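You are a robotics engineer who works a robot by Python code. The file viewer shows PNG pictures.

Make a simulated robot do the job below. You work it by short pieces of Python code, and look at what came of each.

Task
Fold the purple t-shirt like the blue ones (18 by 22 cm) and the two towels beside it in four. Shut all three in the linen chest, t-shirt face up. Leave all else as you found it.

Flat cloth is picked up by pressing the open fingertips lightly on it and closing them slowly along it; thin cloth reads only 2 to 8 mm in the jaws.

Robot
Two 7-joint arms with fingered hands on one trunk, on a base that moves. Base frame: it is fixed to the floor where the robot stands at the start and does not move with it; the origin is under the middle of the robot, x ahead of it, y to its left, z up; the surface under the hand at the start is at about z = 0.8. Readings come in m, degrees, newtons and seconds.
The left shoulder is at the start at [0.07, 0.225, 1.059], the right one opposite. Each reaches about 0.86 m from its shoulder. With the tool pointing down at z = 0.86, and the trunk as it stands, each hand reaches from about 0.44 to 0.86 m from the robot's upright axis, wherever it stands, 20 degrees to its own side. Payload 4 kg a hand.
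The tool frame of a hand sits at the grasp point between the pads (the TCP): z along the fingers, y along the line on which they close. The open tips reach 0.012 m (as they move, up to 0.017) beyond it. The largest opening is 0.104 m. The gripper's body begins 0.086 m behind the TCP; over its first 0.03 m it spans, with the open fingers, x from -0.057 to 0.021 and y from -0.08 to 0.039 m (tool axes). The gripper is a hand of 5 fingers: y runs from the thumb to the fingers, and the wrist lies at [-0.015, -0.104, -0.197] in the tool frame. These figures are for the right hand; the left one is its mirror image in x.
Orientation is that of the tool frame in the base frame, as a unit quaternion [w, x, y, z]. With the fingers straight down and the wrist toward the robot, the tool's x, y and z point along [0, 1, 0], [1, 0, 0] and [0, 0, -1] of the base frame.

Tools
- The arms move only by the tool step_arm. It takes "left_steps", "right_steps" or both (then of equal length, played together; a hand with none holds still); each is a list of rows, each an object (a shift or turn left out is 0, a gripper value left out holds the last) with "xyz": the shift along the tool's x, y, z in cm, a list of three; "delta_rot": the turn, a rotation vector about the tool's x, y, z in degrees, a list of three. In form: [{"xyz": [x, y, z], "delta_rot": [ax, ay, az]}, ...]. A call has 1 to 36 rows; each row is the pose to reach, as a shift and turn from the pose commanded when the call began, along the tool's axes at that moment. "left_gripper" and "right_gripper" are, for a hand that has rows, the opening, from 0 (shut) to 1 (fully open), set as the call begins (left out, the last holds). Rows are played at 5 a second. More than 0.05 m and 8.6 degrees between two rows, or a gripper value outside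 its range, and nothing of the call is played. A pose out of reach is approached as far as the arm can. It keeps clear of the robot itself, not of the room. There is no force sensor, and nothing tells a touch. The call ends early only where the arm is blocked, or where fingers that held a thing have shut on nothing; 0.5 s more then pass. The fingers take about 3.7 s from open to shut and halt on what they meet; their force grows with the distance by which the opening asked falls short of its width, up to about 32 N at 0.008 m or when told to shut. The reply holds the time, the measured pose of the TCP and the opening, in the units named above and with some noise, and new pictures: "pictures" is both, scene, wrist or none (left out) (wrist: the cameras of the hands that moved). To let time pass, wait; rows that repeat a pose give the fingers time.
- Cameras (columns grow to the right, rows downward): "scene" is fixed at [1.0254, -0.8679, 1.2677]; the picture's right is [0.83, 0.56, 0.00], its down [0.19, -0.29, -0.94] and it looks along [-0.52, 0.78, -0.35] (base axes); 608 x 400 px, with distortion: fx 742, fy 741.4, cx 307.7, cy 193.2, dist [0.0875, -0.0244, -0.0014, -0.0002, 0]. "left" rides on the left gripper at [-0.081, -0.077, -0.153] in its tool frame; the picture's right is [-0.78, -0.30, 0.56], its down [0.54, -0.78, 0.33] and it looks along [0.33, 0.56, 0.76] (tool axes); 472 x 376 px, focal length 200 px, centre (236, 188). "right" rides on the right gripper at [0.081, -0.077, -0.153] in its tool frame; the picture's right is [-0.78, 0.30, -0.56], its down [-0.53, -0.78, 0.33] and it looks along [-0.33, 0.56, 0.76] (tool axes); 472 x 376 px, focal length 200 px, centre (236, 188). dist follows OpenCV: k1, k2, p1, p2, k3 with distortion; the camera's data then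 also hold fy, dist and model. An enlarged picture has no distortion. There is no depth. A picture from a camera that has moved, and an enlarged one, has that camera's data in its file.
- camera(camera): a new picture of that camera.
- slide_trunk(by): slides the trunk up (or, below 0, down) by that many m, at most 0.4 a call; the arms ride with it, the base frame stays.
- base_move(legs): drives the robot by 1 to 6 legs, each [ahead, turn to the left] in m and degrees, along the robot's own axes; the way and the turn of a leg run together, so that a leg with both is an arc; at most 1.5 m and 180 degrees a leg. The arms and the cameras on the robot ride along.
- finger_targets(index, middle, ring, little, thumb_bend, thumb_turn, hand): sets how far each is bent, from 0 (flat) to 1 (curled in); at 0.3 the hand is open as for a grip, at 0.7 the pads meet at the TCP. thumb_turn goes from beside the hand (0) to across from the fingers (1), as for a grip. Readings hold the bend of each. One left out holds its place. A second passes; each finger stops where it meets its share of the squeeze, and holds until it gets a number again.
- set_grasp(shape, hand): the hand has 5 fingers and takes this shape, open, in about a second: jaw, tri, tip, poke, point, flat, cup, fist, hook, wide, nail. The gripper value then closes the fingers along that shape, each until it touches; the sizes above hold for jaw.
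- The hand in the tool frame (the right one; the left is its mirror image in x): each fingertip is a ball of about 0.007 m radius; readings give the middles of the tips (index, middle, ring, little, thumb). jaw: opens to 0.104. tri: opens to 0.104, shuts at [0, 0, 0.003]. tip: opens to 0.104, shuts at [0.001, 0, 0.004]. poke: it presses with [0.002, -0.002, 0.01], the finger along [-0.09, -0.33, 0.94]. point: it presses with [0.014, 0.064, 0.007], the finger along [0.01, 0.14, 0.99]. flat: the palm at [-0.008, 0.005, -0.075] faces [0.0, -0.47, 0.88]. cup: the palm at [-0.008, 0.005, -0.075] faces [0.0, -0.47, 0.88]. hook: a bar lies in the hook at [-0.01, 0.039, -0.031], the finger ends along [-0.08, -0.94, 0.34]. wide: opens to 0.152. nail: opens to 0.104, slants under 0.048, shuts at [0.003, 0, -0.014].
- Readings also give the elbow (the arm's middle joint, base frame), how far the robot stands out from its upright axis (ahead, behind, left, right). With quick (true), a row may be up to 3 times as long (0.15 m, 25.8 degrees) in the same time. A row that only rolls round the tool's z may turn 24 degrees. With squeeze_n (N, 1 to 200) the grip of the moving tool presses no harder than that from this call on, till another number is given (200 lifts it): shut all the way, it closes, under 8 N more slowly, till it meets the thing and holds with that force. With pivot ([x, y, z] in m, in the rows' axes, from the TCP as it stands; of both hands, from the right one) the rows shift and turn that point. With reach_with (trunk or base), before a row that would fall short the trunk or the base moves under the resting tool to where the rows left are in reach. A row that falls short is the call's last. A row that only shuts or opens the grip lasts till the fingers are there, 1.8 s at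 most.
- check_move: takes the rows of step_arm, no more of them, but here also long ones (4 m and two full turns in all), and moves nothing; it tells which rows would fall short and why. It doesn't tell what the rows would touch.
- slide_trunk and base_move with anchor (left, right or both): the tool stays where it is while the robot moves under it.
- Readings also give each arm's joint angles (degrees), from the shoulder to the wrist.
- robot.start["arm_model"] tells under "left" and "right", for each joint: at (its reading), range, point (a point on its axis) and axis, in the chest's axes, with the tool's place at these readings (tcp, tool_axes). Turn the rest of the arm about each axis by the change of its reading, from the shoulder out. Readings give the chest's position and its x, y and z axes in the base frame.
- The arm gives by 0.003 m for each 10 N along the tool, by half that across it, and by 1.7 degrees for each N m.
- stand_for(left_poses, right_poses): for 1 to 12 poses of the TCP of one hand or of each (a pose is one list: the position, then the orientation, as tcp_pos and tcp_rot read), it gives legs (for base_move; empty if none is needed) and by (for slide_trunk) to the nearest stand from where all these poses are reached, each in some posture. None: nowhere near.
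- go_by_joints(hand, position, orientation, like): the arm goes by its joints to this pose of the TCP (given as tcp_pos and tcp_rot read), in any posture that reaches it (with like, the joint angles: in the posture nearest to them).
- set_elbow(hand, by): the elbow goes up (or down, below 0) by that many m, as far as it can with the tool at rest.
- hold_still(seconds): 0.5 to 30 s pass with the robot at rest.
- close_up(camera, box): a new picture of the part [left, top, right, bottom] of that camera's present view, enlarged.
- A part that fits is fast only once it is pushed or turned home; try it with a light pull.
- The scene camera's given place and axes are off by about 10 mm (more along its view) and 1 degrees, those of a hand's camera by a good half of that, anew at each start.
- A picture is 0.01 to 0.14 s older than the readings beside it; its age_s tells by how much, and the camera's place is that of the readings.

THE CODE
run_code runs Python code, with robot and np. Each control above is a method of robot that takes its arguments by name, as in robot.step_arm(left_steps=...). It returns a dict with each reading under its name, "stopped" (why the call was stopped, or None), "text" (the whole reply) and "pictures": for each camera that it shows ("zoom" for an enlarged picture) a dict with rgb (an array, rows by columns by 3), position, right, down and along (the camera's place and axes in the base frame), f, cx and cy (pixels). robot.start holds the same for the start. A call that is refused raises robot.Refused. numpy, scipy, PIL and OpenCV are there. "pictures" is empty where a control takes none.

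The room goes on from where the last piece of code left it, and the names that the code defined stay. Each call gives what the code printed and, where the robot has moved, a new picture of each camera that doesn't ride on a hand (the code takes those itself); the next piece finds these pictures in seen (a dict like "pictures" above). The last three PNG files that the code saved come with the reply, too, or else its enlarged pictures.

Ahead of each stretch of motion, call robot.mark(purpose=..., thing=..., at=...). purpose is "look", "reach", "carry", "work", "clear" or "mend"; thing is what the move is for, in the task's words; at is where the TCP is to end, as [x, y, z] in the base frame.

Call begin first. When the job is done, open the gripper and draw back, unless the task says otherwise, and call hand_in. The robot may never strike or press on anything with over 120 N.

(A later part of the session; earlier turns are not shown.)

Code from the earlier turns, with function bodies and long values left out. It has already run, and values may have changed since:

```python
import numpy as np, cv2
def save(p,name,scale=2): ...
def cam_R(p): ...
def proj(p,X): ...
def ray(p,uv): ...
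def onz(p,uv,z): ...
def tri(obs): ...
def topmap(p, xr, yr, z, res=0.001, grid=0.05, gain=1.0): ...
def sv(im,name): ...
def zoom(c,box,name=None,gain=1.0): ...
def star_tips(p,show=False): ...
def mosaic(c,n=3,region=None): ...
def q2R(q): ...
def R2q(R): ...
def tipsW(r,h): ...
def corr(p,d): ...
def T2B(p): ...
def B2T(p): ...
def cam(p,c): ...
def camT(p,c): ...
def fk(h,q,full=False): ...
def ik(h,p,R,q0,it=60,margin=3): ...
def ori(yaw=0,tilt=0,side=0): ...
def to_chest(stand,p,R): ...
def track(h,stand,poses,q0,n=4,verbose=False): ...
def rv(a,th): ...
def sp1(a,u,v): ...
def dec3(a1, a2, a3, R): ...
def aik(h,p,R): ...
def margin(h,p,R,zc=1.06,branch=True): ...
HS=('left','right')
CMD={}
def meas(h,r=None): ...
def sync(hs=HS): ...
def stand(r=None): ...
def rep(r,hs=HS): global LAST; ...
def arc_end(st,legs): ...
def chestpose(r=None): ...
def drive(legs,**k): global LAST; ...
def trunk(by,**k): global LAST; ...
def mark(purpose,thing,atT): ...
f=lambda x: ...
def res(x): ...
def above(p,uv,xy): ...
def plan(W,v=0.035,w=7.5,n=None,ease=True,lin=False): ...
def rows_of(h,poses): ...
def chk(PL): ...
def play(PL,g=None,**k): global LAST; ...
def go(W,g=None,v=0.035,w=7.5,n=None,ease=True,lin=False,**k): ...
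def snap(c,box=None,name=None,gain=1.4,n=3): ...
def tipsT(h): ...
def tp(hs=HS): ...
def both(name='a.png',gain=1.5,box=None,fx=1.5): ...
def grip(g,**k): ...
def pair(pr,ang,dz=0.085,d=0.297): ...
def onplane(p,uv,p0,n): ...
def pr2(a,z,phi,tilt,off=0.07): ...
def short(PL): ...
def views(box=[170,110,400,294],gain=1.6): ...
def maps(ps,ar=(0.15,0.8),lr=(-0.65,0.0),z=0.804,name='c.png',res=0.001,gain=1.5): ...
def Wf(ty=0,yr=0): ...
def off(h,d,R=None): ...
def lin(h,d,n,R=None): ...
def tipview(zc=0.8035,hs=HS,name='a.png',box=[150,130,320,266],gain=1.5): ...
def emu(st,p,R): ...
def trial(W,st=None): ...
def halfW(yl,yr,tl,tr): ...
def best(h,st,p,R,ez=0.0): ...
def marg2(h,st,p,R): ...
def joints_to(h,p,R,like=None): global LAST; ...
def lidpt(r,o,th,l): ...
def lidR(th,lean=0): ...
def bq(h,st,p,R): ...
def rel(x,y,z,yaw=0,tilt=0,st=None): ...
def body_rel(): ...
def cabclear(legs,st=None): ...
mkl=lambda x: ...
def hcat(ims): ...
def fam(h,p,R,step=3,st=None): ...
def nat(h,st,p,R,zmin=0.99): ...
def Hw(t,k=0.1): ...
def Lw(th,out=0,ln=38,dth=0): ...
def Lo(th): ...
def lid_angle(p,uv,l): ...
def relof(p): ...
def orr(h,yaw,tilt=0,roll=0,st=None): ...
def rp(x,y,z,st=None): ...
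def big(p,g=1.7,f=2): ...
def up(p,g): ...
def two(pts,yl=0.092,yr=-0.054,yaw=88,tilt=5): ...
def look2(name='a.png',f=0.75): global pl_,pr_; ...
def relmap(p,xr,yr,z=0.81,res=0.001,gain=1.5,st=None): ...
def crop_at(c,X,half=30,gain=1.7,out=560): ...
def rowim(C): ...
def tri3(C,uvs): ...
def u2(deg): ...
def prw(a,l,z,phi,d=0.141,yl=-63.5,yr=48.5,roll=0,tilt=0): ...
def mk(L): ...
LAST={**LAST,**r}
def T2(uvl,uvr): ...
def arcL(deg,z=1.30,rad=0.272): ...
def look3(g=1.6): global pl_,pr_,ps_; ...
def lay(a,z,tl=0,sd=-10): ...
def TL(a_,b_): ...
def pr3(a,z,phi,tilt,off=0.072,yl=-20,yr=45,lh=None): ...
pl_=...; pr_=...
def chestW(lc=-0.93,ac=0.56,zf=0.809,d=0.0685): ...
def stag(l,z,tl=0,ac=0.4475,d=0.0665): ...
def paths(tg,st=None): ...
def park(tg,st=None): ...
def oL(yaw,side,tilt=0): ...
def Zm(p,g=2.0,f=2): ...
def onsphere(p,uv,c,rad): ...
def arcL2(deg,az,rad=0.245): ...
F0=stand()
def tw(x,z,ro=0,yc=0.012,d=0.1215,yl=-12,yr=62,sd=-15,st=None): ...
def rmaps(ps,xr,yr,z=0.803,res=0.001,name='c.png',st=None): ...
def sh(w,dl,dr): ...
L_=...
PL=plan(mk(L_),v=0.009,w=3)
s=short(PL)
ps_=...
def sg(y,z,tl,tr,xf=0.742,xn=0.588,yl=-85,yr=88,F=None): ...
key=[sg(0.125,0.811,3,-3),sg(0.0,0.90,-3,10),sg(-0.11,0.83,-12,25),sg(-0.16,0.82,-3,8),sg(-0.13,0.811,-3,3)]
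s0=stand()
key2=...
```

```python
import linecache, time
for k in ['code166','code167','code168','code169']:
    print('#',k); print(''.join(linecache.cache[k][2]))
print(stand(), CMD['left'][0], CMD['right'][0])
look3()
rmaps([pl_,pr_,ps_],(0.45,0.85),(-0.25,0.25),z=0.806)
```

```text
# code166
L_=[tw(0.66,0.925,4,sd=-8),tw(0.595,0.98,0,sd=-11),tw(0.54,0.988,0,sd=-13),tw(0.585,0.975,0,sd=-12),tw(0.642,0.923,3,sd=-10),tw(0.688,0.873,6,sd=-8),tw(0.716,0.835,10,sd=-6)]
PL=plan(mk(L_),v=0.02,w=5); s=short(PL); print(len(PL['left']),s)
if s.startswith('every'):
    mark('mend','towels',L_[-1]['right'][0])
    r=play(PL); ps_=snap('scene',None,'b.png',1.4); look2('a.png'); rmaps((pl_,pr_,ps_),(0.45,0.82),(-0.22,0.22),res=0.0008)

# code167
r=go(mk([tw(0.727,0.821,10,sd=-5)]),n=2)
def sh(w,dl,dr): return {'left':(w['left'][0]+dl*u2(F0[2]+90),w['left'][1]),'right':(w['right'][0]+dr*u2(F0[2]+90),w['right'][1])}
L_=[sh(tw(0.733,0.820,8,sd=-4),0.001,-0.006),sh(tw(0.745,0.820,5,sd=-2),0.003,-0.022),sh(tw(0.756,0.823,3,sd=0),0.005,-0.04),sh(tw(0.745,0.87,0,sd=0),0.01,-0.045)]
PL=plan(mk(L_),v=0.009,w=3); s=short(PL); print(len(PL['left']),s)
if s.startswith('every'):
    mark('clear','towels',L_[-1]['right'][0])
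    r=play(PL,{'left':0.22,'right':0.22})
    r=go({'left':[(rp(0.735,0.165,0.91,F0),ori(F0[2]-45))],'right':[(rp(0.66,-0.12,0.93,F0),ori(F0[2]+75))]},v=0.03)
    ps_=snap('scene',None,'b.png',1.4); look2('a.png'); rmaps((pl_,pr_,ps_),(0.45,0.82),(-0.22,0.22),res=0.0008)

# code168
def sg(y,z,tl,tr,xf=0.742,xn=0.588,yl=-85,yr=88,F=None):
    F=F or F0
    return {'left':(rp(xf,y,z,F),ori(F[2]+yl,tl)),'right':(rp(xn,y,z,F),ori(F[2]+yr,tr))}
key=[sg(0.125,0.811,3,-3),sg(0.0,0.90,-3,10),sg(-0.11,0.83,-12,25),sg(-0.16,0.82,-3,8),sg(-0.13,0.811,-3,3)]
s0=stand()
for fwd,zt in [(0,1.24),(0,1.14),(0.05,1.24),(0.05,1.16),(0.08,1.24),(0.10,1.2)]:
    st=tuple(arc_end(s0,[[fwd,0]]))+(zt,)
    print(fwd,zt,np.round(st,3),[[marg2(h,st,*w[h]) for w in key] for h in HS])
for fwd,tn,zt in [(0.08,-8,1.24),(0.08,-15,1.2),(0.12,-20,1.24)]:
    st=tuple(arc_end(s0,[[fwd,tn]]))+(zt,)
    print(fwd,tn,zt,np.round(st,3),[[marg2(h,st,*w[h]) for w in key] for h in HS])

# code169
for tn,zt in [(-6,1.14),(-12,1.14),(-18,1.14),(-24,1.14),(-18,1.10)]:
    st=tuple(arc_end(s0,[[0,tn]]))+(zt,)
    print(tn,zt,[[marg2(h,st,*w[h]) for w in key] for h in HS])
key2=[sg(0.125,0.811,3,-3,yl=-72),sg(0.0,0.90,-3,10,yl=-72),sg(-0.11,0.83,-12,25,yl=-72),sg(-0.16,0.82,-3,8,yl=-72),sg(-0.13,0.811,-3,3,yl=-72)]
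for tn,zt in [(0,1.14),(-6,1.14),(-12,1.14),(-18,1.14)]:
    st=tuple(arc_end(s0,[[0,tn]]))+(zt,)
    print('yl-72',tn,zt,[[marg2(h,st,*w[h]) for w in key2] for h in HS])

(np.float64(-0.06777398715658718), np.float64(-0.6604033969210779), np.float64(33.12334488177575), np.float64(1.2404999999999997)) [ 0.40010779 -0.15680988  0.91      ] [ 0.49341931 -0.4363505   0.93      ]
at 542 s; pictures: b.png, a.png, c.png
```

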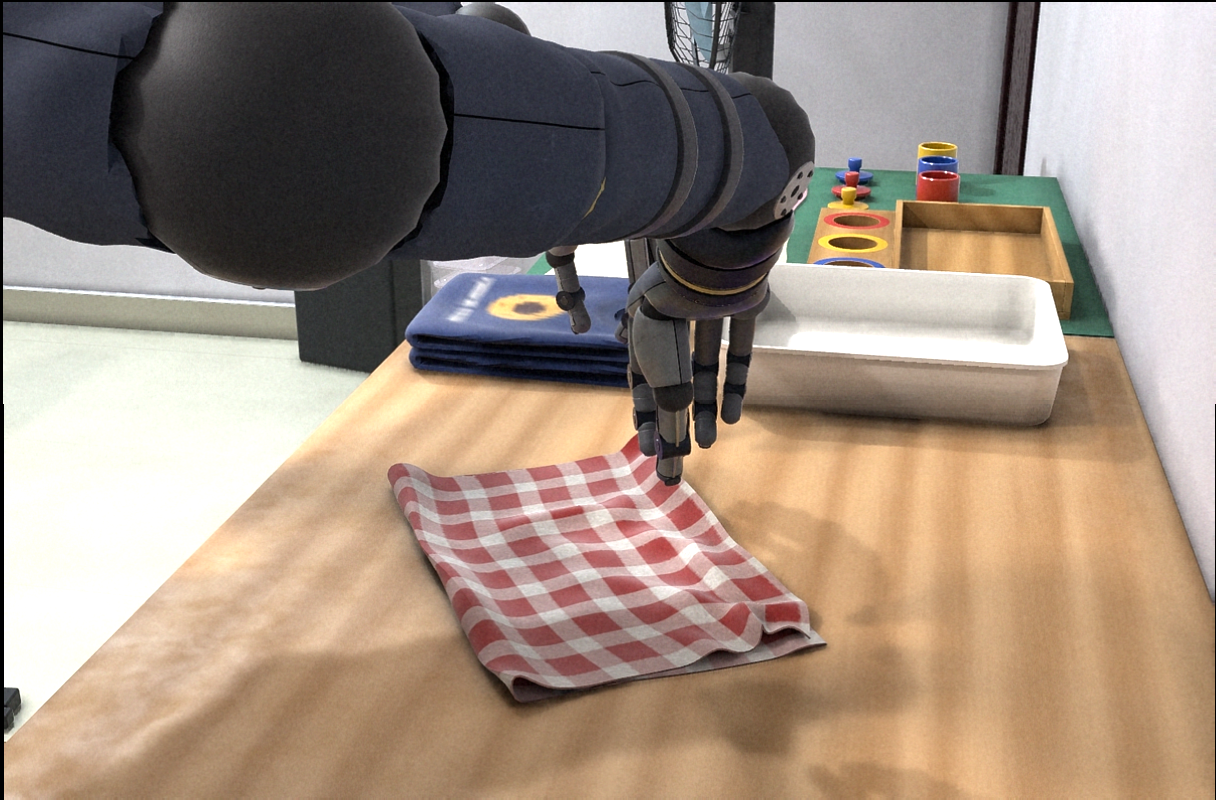

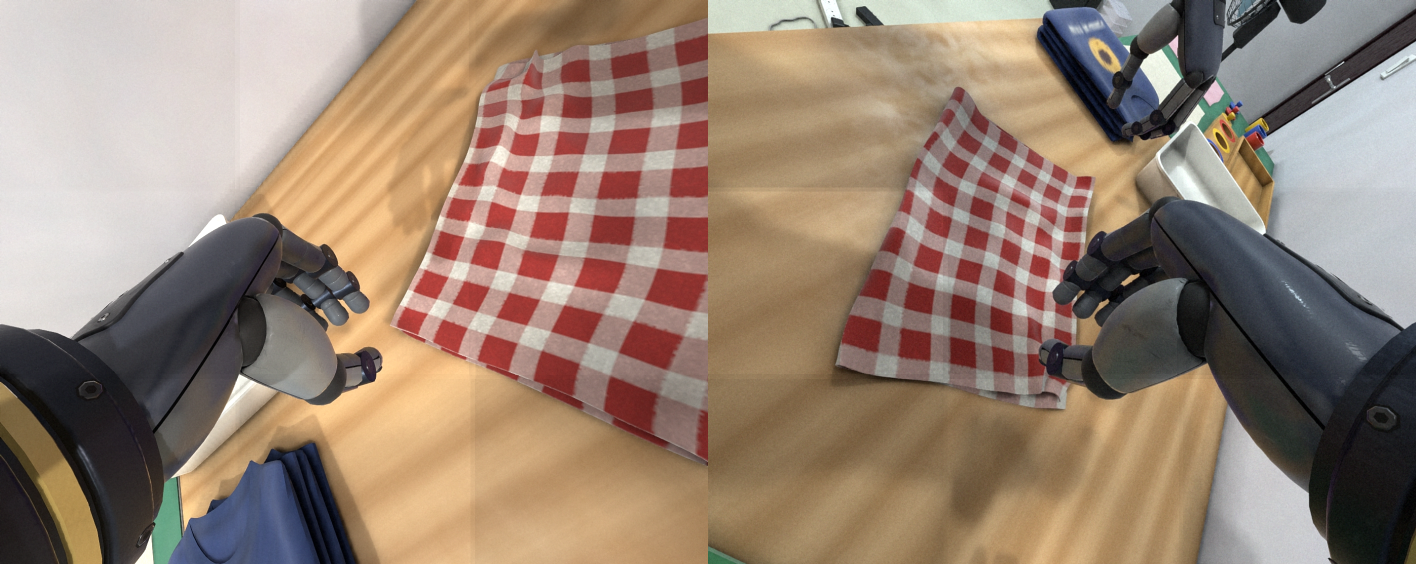

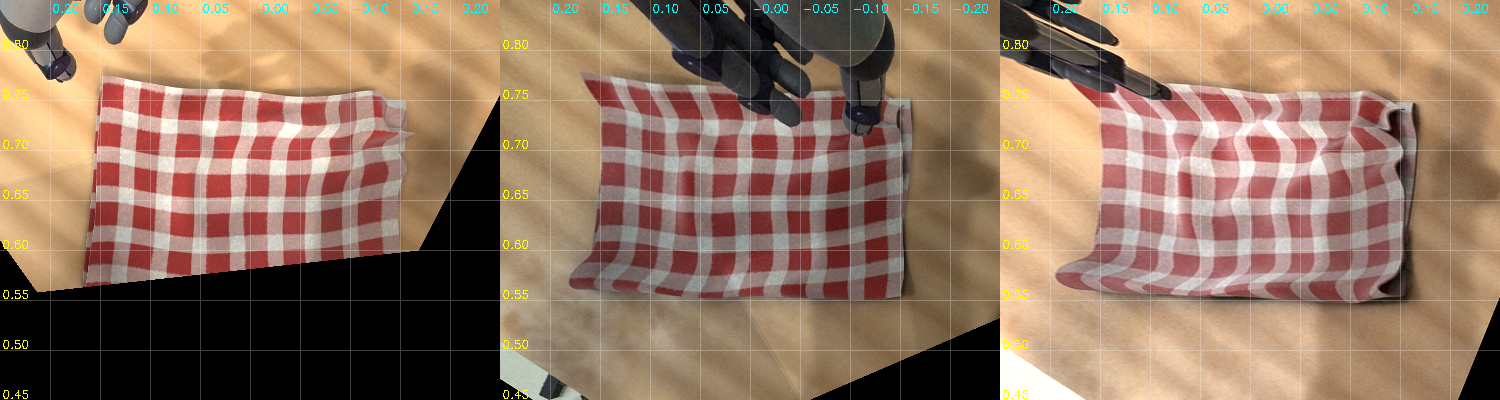

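```python
s0=stand()
for yl in (-85,-72):
  key=[sg(0.125,0.811,3,-3,0.733,0.583,yl),sg(0.0,0.90,-3,10,0.733,0.583,yl),sg(-0.11,0.83,-12,25,0.733,0.583,yl),sg(-0.16,0.82,-3,8,0.733,0.583,yl),sg(-0.13,0.811,-3,3,0.733,0.583,yl)]
  for tn,zt in [(0,1.24),(0,1.14),(-8,1.14),(-16,1.14),(-16,1.18)]:
    st=tuple(arc_end(s0,[[0,tn]]))+(zt,)
    print(yl,tn,zt,[[marg2(h,st,*w[h]) for w in key] for h in HS])
C=[crop_at('left',rp(0.74,0.15,0.805,F0),40),crop_at('right',rp(0.74,0.15,0.805,F0),30),crop_at('right',rp(0.57,0.15,0.805,F0),30)]
sv(rowim(C),'a.png')
```

```text
-85 0 1.24 [[-1, 25, -1, -1, -1], [26, 54, 53, 56, 61]]
-85 0 1.14 [[38, 30, -1, -1, -1], [30, 51, 50, 54, 53]]
-85 -8 1.14 [[50, 46, 16, -1, 19], [18, 45, 50, 52, 56]]
-85 -16 1.14 [[52, 52, 37, 33, 39], [-1, 32, 44, 48, 44]]
-85 -16 1.18 [[53, 55, 35, 30, 36], [-1, 32, 42, 46, 42]]
-72 0 1.24 [[34, 31, -1, -1, -1], [26, 54, 53, 56, 61]]
-72 0 1.14 [[50, 35, -1, -1, -1], [30, 51, 50, 54, 53]]
-72 -8 1.14 [[59, 50, 22, 19, 26], [18, 45, 50, 52, 56]]
-72 -16 1.14 [[60, 58, 40, 37, 42], [-1, 32, 44, 48, 44]]
-72 -16 1.18 [[60, 61, 38, 35, 40], [-1, 32, 42, 46, 42]]
at 542 s; pictures: a.png
```

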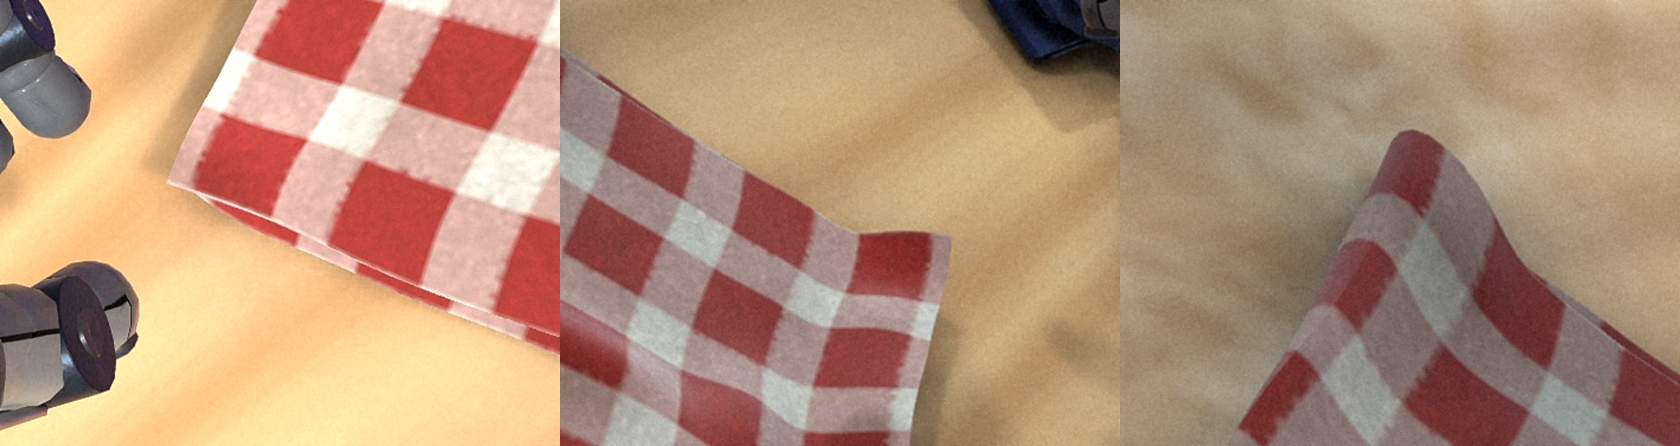

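```python
S=lambda y,z,tl,tr,yl=-80: sg(y,z,tl,tr,0.733,0.584,yl)
mark('reach','towels',S(0.125,0.811,3,-3)['right'][0])
r=trunk(-0.10,anchor='both')
L_=[{'left':(rp(0.734,0.14,0.885,F0),ori(F0[2]-68,2)),'right':(rp(0.60,0.06,0.89,F0),ori(F0[2]+85,-2))},S(0.125,0.835,3,-3)]
PL=plan(mk(L_),v=0.03); s=short(PL); print(len(PL['left']),s)
if s.startswith('every'):
    r=play(PL,{'left':0.35,'right':0.35}); tp(); tipview(0.804); ps_=snap('scene',None,'b.png',1.4)
```

```text
t=544.0 stopped: None stand [-0.068 -0.66  33.128  1.142]
   left [ 0.3998 -0.1573  0.91  ] err mm [0. 0. 0.] deg 0.0 w 0.0224 q [  95   37 -105   74  105  -43  -13]
   right [ 0.4934 -0.4367  0.9299] err mm [0. 0. 0.] deg 0.0 w 0.0224 q [ 90  39 -92  82 113 -57 -40]
11 every row is in reach
t=546.6 stopped: None stand [-0.068 -0.66  33.128  1.141]
   left [ 0.4203 -0.1916  0.8345] err mm [-0.  -0.2 -0.5] deg 0.4 w 0.0357 q [ 79  24 -90  47 124 -62 -70]
   right [ 0.2957 -0.2733  0.8337] err mm [ 0.  -0.3 -1.3] deg 0.2 w 0.035 q [  84    6 -100   74  101  -47  -27]
     left tips z [0.8321 0.8311 0.8347 0.8482 0.8305] y [ 0.0252  0.0249  0.0258  0.0281 -0.0265] [0.56, 0.56, 0.56, 0.56, 0.56, 1.0]
     right tips z [0.8281 0.8289 0.8331 0.8446 0.8321] y [ 0.0249  0.0257  0.026   0.0271 -0.0274] [0.56, 0.56, 0.56, 0.56, 0.57, 1.0]
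at 547 s; pictures: scene, a.png, b.png
```

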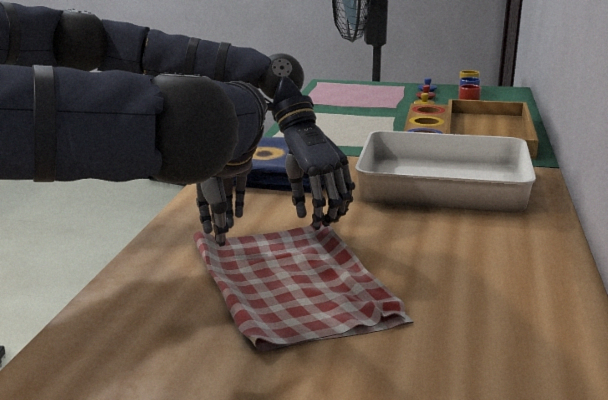

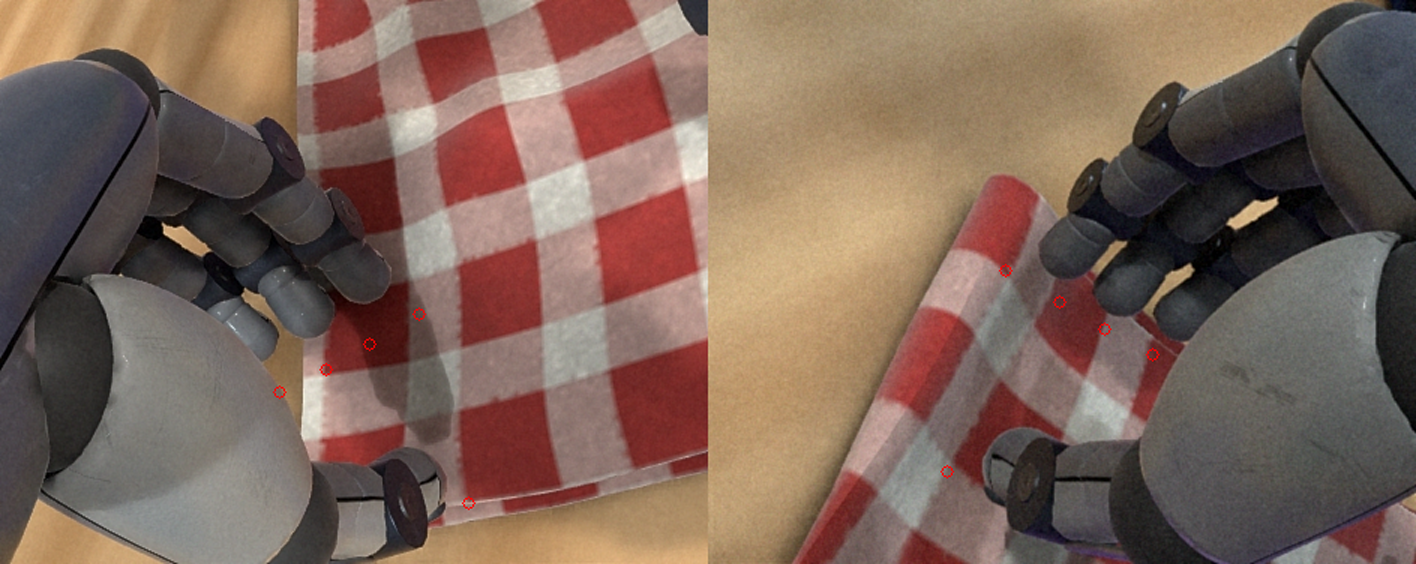

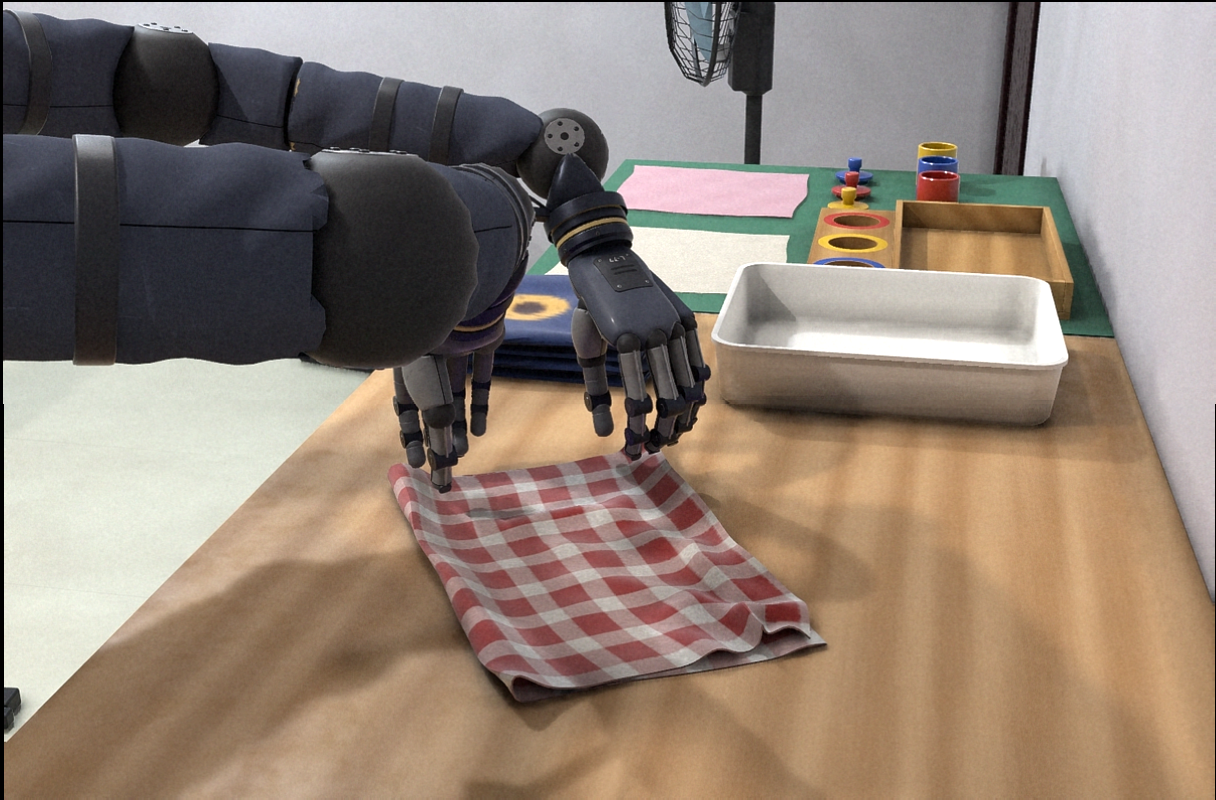

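```python
w=sh(S(0.125,0.811,2,0),-0.005,-0.003)
r=go(mk([w]),n=3); tp()
mark('work','towels',w['right'][0])
r=grip({'left':0,'right':0}); r=grip({'left':0,'right':0}) if max(LAST['left_grip_width'],LAST['right_grip_width'])>0.012 else r
tp(); both('a.png'); ps_=snap('scene',None,'b.png',1.4)
```

```text
t=547.7 stopped: None stand [-0.069 -0.661 33.133  1.141]
   left [ 0.423  -0.1962  0.814 ] err mm [-0.1 -0.6  3. ] deg 0.2 w 0.0365 q [ 77  23 -90  45 122 -60 -71]
   right [ 0.2968 -0.2755  0.8137] err mm [-0.5 -0.   2.7] deg 0.3 w 0.0353 q [ 80   8 -99  74 100 -44 -30]
     left tips z [0.8111 0.8103 0.814  0.8276 0.8095] y [ 0.0252  0.0249  0.0258  0.0281 -0.027 ] [0.56, 0.56, 0.56, 0.56, 0.56, 1.0]
     right tips z [0.8096 0.8103 0.8146 0.8263 0.8106] y [ 0.0246  0.0257  0.026   0.0271 -0.0274] [0.57, 0.56, 0.56, 0.56, 0.57, 1.0]
t=550.2 stopped: None stand [-0.069 -0.662 33.123  1.141]
   left [ 0.4231 -0.1967  0.8142] err mm [ 0.  -1.1  3.2] deg 0.3 w 0.0 q [ 77  23 -90  45 122 -60 -71]
   right [ 0.2971 -0.2752  0.815 ] err mm [-0.2  0.3  4. ] deg 0.3 w 0.0 q [ 80   8 -99  74 100 -44 -30]
     left tips z [0.81   0.8112 0.8139 0.8267 0.8108] y [ 0.0016  0.0027  0.0009  0.0022 -0.0097] [0.71, 0.71, 0.72, 0.72, 0.69, 1.0]
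     right tips z [0.81   0.8105 0.815  0.8267 0.8126] y [ 0.0055  0.0064  0.0001  0.0015 -0.0092] [0.7, 0.7, 0.72, 0.72, 0.71, 1.0]
at 550 s; pictures: scene, a.png, b.png
```

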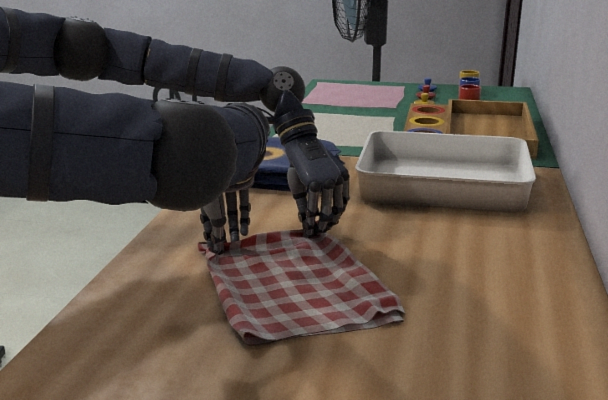

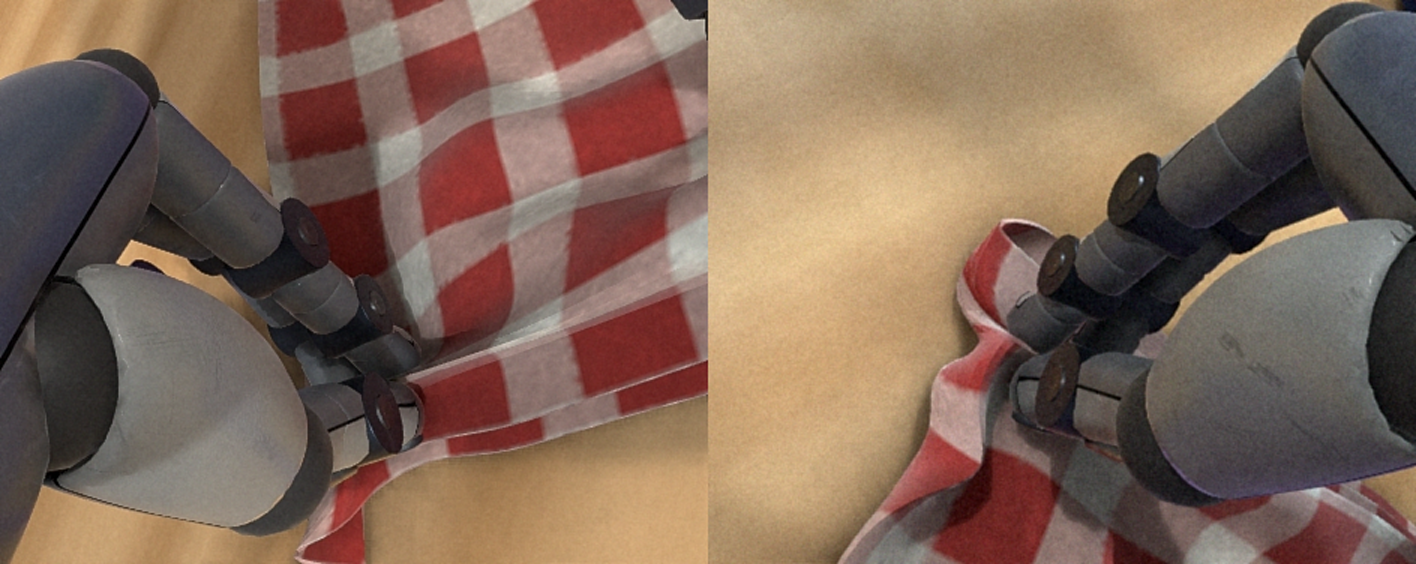

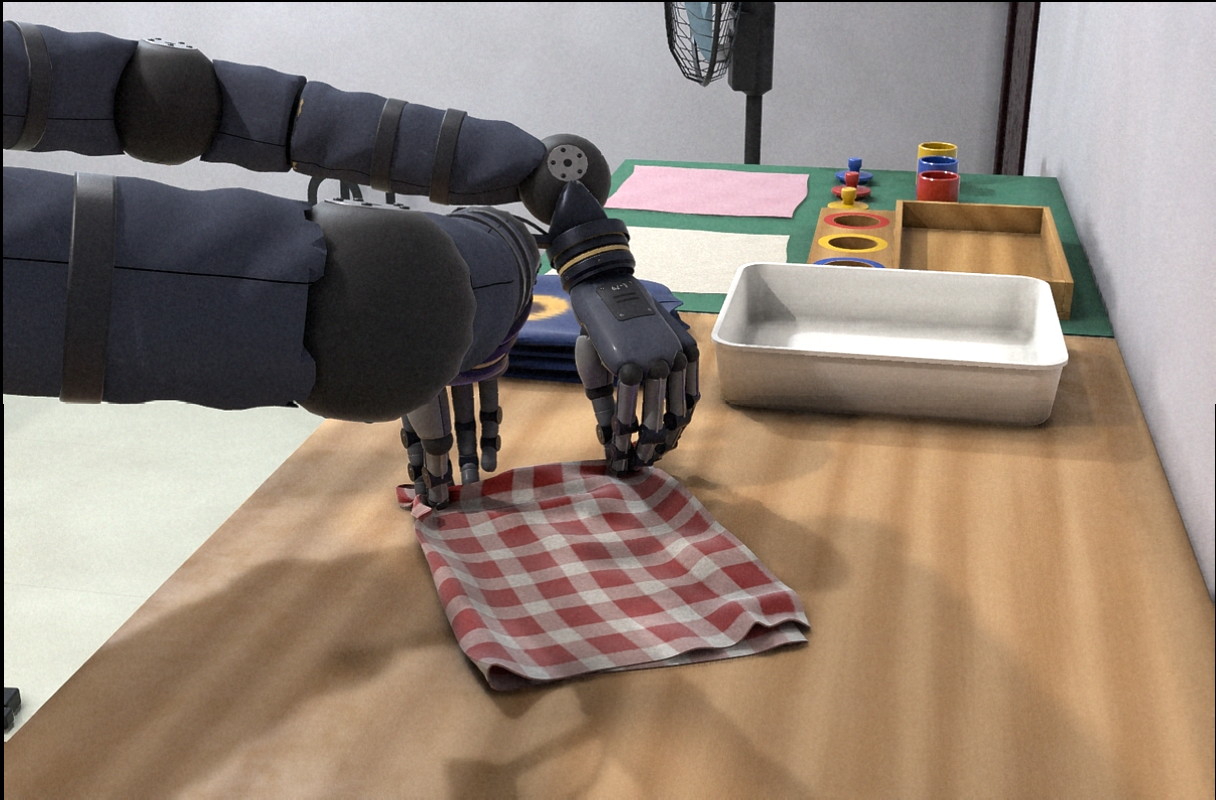

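```python
L_=[S(0.119,0.835,2,0),S(0.105,0.875,0,3)]
PL=plan(mk(L_),v=0.015); s=short(PL); print(len(PL['left']),s)
mark('work','towels',S(-0.11,0.83,-12,25)['right'][0])
r=play(PL); look3(); rmaps([pl_,pr_,ps_],(0.45,0.85),(-0.25,0.25),z=0.804)
```

```text
6 every row is in reach
t=551.8 stopped: None stand [-0.068 -0.66  33.128  1.14 ]
   left [ 0.4312 -0.2084  0.8752] err mm [-0.1 -0.3  0.2] deg 0.5 w 0.0 q [ 84  23 -92  50 122 -63 -63]
   right [ 0.3071 -0.2904  0.8748] err mm [ 0.5 -0.7 -0.2] deg 0.3 w 0.0 q [ 84  14 -95  82 104 -46 -29]
at 552 s; pictures: scene, b.png, a.png, c.png
```

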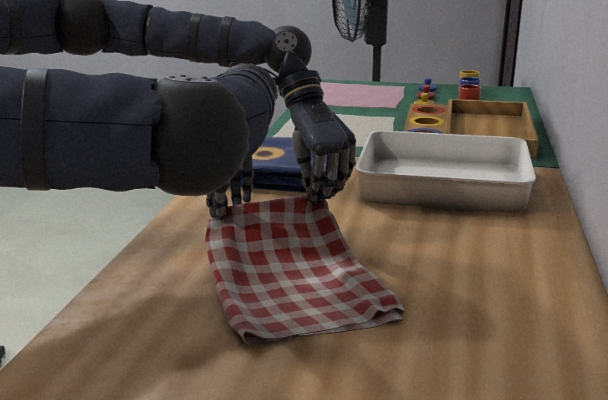

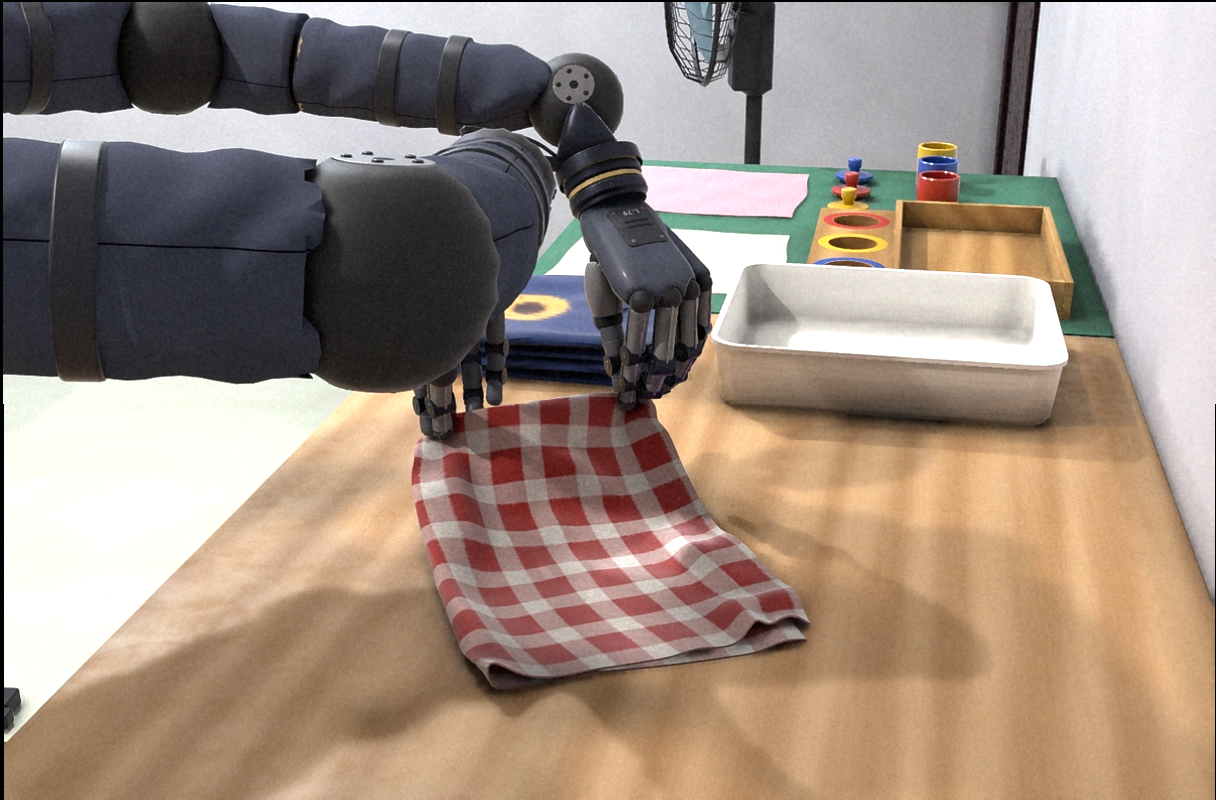

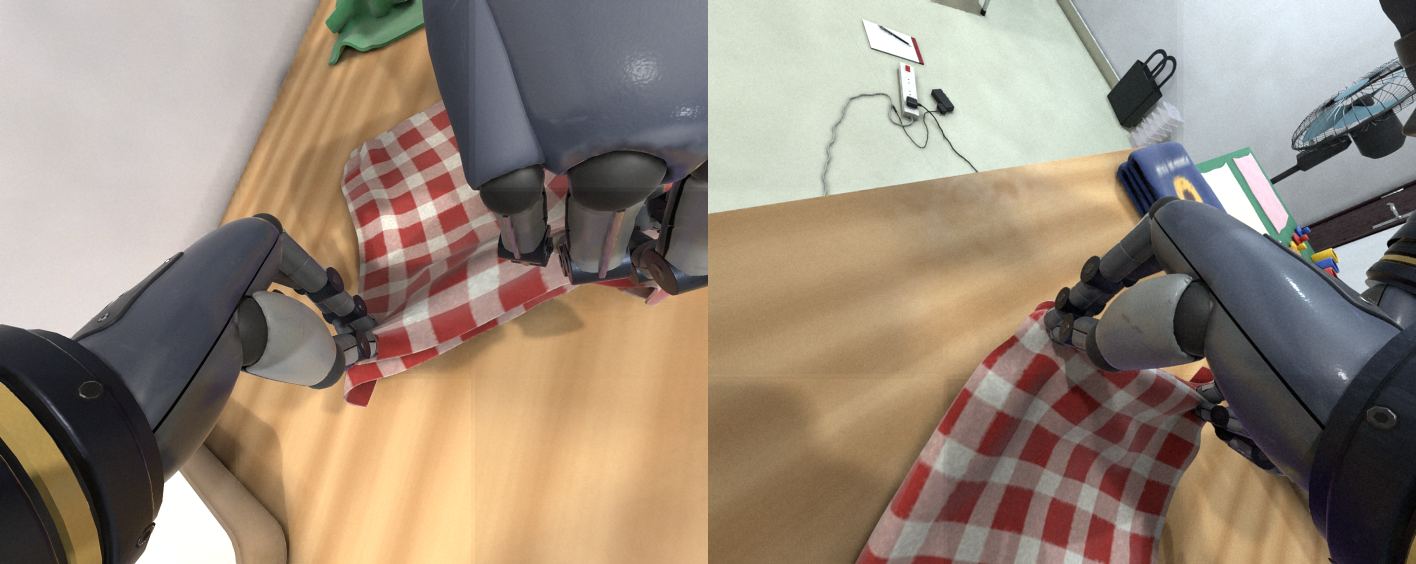

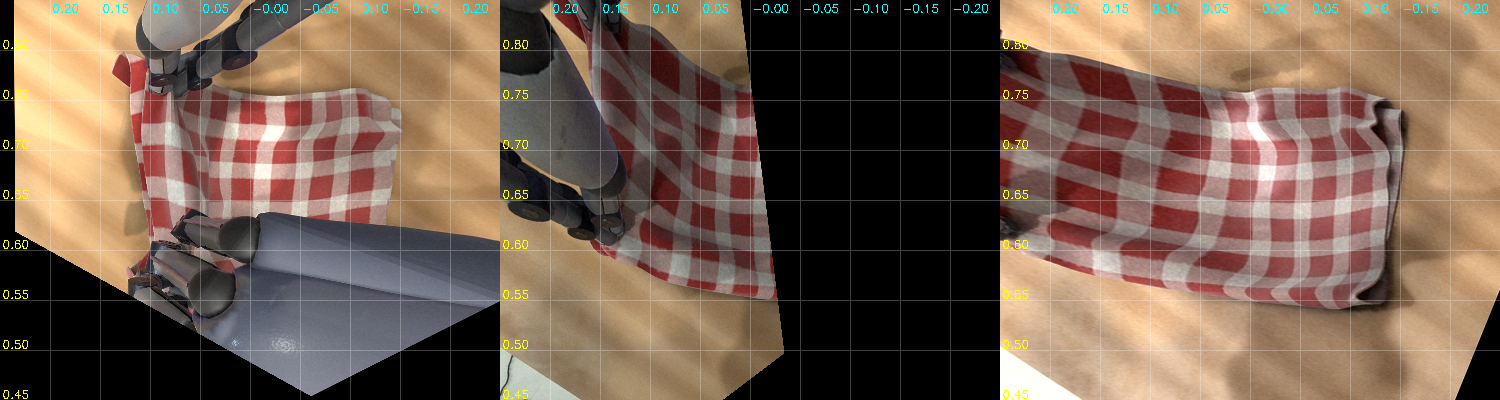

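```python
L_=[S(0.065,0.895,-2,7),S(0.02,0.90,-4,11)]
PL=plan(mk(L_),v=0.02); s=short(PL); print(len(PL['left']),s)
if s.startswith('every'):
    r=play(PL)
    r=drive([[0,-16]],anchor='both')
    L_=[S(-0.025,0.885,-7,16),S(-0.062,0.858,-10,21),S(-0.082,0.838,-12,24)]
    PL=plan(mk(L_),v=0.018); s=short(PL); print(len(PL['left']),s)
    if s.startswith('every'): r=play(PL)
look3(); rmaps([pl_,pr_,ps_],(0.45,0.85),(-0.25,0.25),z=0.804)
```

```text
7 every row is in reach
t=553.6 stopped: None stand [-0.068 -0.661 33.128  1.143]
   left [ 0.4775 -0.2795  0.9   ] err mm [-0.3 -0.2  0. ] deg 0.5 w 0.0 q [ 88  11 -95  45 119 -63 -54]
   right [ 0.3531 -0.3615  0.8995] err mm [-0.1 -0.7 -0.5] deg 0.2 w 0.0 q [ 81  31 -89  92 111 -46 -40]
t=556.8 stopped: None stand [-0.068 -0.66  17.326  1.141]
   left [ 0.4762 -0.2773  0.9002] err mm [0. 0. 0.] deg 0.0 w 0.0 q [ 91  41 -99  72 115 -56 -42]
   right [ 0.352  -0.3597  0.8996] err mm [0. 0. 0.] deg 0.0 w 0.0 q [ 80   7 -87  73 114 -53 -50]
9 every row is in reach
t=559.1 stopped: None stand [-0.068 -0.66  17.342  1.141]
   left [ 0.5335 -0.3647  0.8376] err mm [-0.2 -0.1 -0.4] deg 0.1 w 0.0 q [  87   20 -102   54  110  -56  -36]
   right [ 0.409  -0.4458  0.838 ] err mm [-0.   0.4 -0. ] deg 0.3 w 0.0 q [ 64  20 -76  70 124 -58 -76]
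at 559 s; pictures: scene, b.png, a.png, c.png
```

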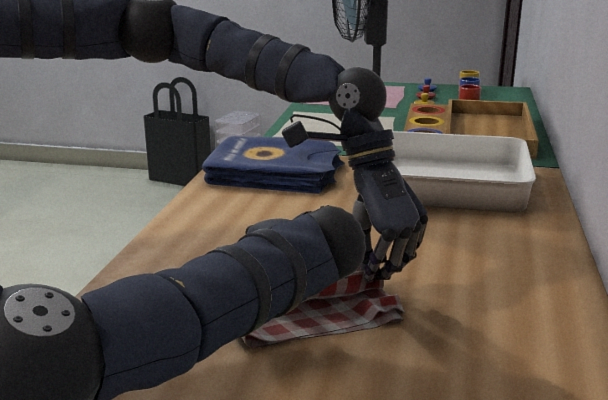

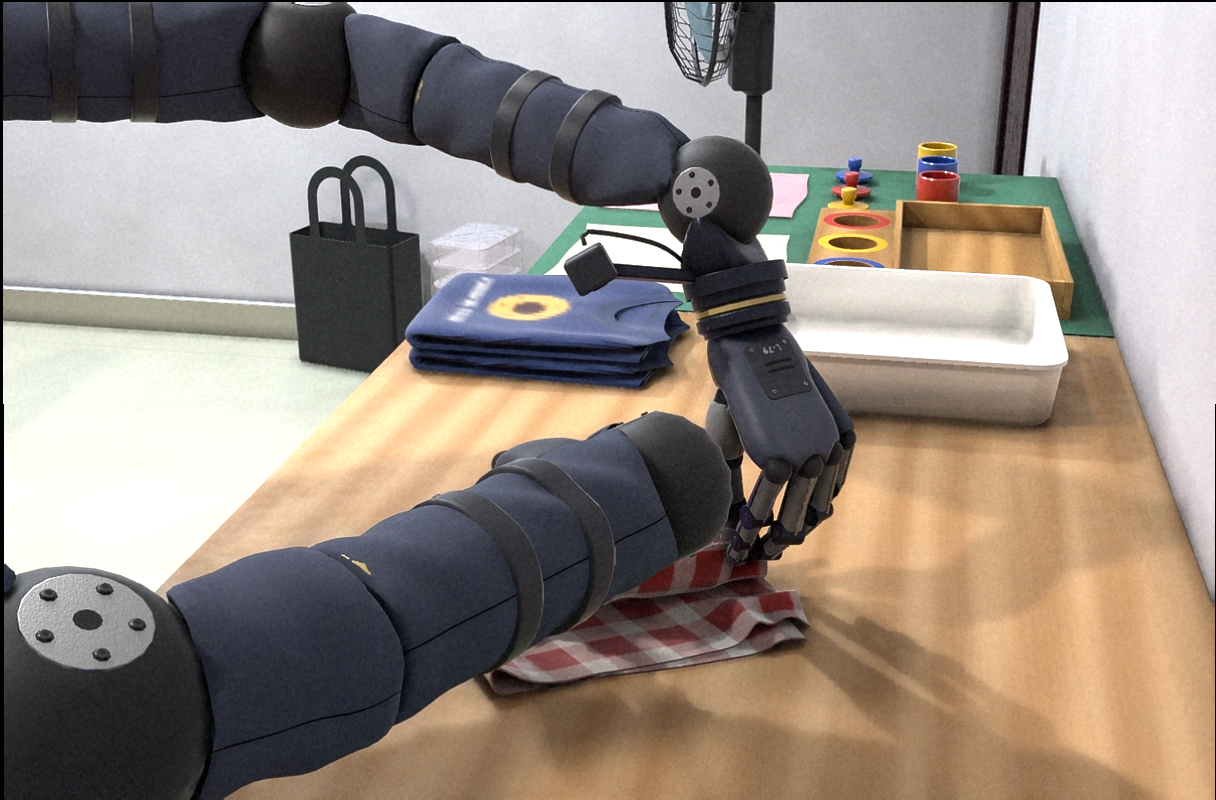

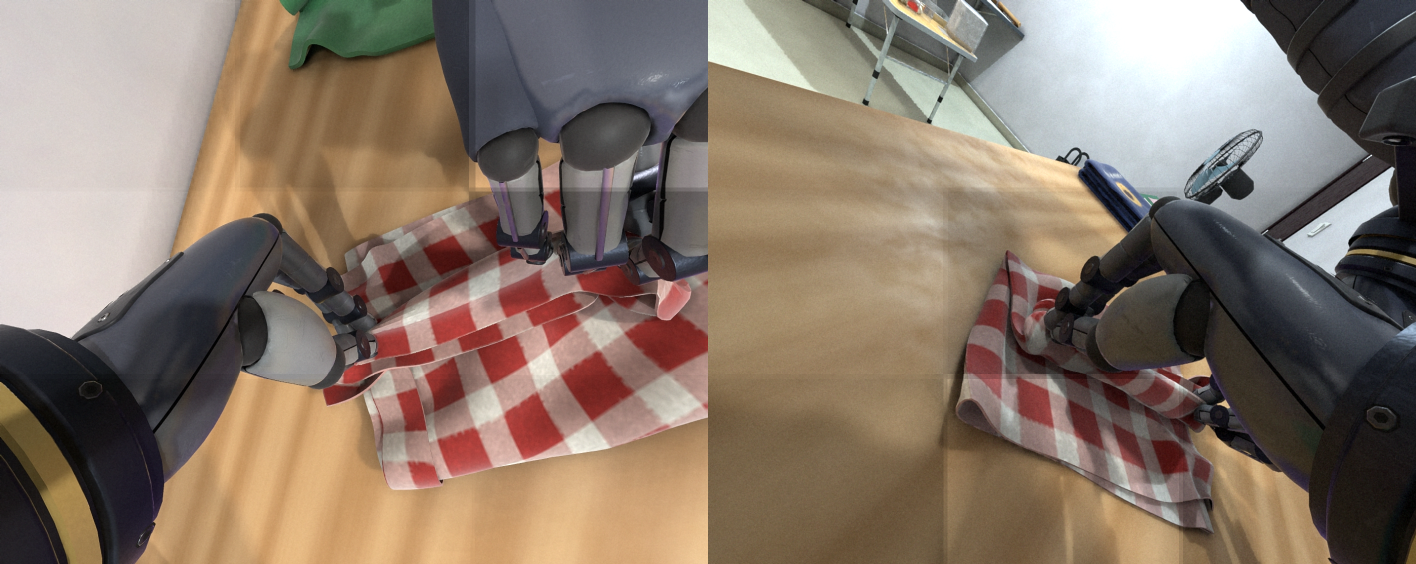

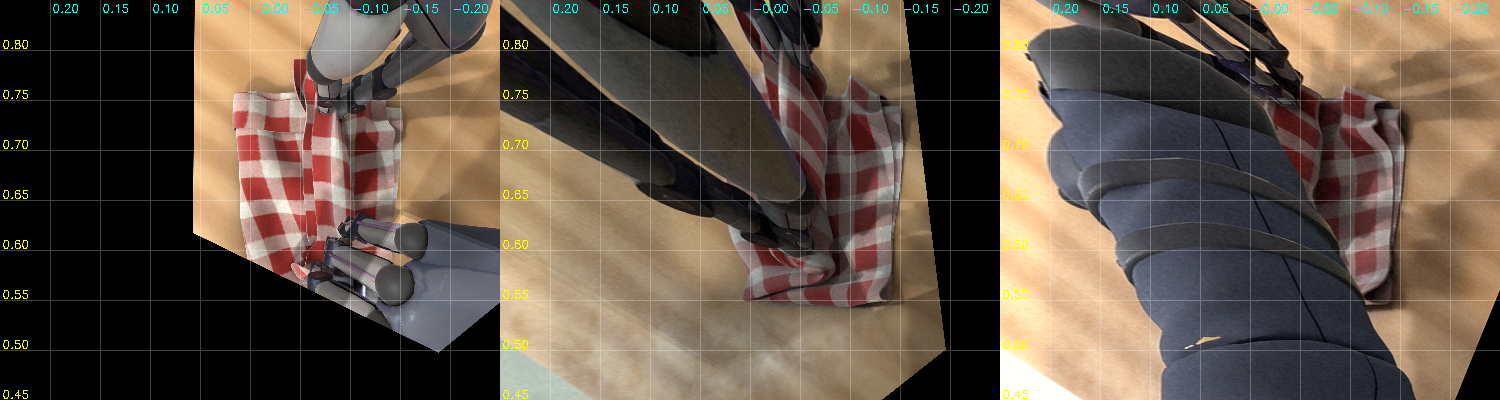

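```python
p1=snap('left',[205,205,345,335]); p2=snap('left',[330,150,470,280])
a=cv2.resize(np.clip(p1['rgb']*1.6,0,255).astype(np.uint8),(760,700),interpolation=cv2.INTER_CUBIC); b=cv2.resize(np.clip(p2['rgb']*1.6,0,255).astype(np.uint8),(760,700),interpolation=cv2.INTER_CUBIC)
sv(np.hstack([a,b]),'a.png')
p3=snap('right',[155,155,275,295]); sv(cv2.resize(np.clip(p3['rgb']*2.2,0,255).astype(np.uint8),(720,840),interpolation=cv2.INTER_CUBIC),'b.png')
```

```text
at 559 s; pictures: a.png, b.png
```

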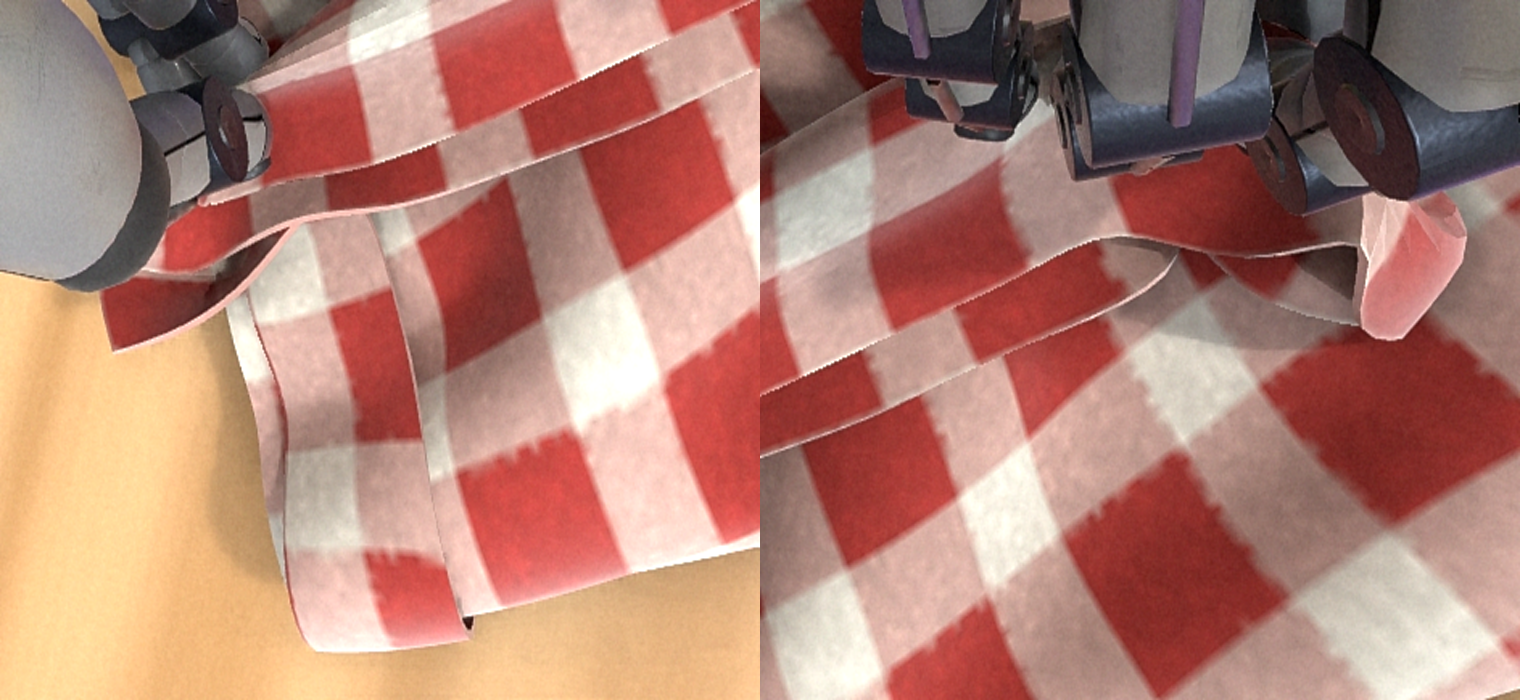

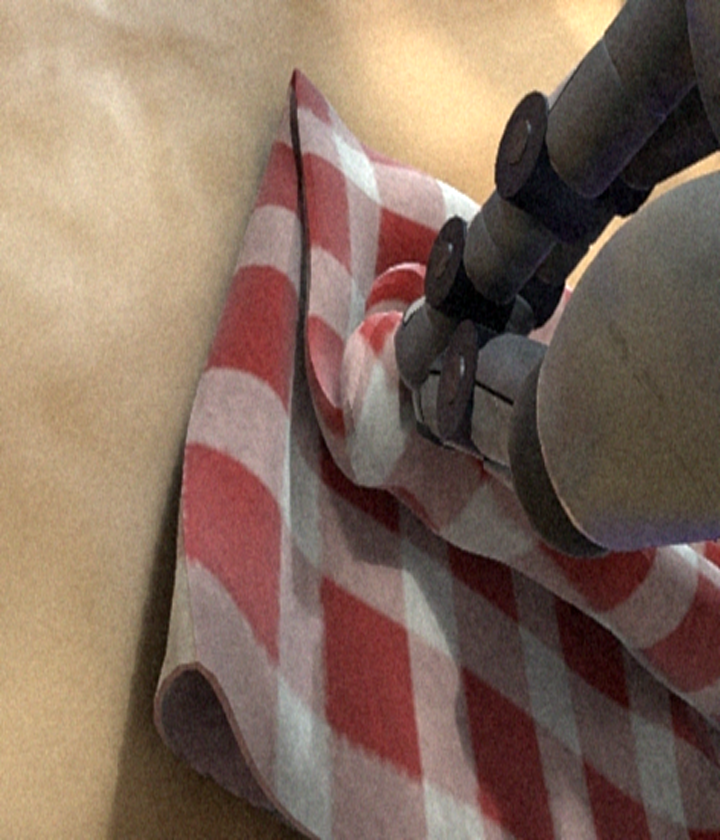

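```python
p1=snap('scene',[350,280,420,335]); p2=snap('right',[280,290,350,365]); p3=snap('left',[215,140,285,205])
f=lambda p,g,H=560: cv2.resize(np.clip(p['rgb']*g,0,255).astype(np.uint8),None,fx=H/p['rgb'].shape[0],fy=H/p['rgb'].shape[0],interpolation=cv2.INTER_CUBIC)[:H]
sv(np.hstack([f(p1,2.2),f(p2,2.4),f(p3,2.0)]),'a.png')
p4=snap('scene',[235,290,345,360]); sv(f(p4,2.2),'b.png')
```

```text
at 559 s; pictures: b.png
```

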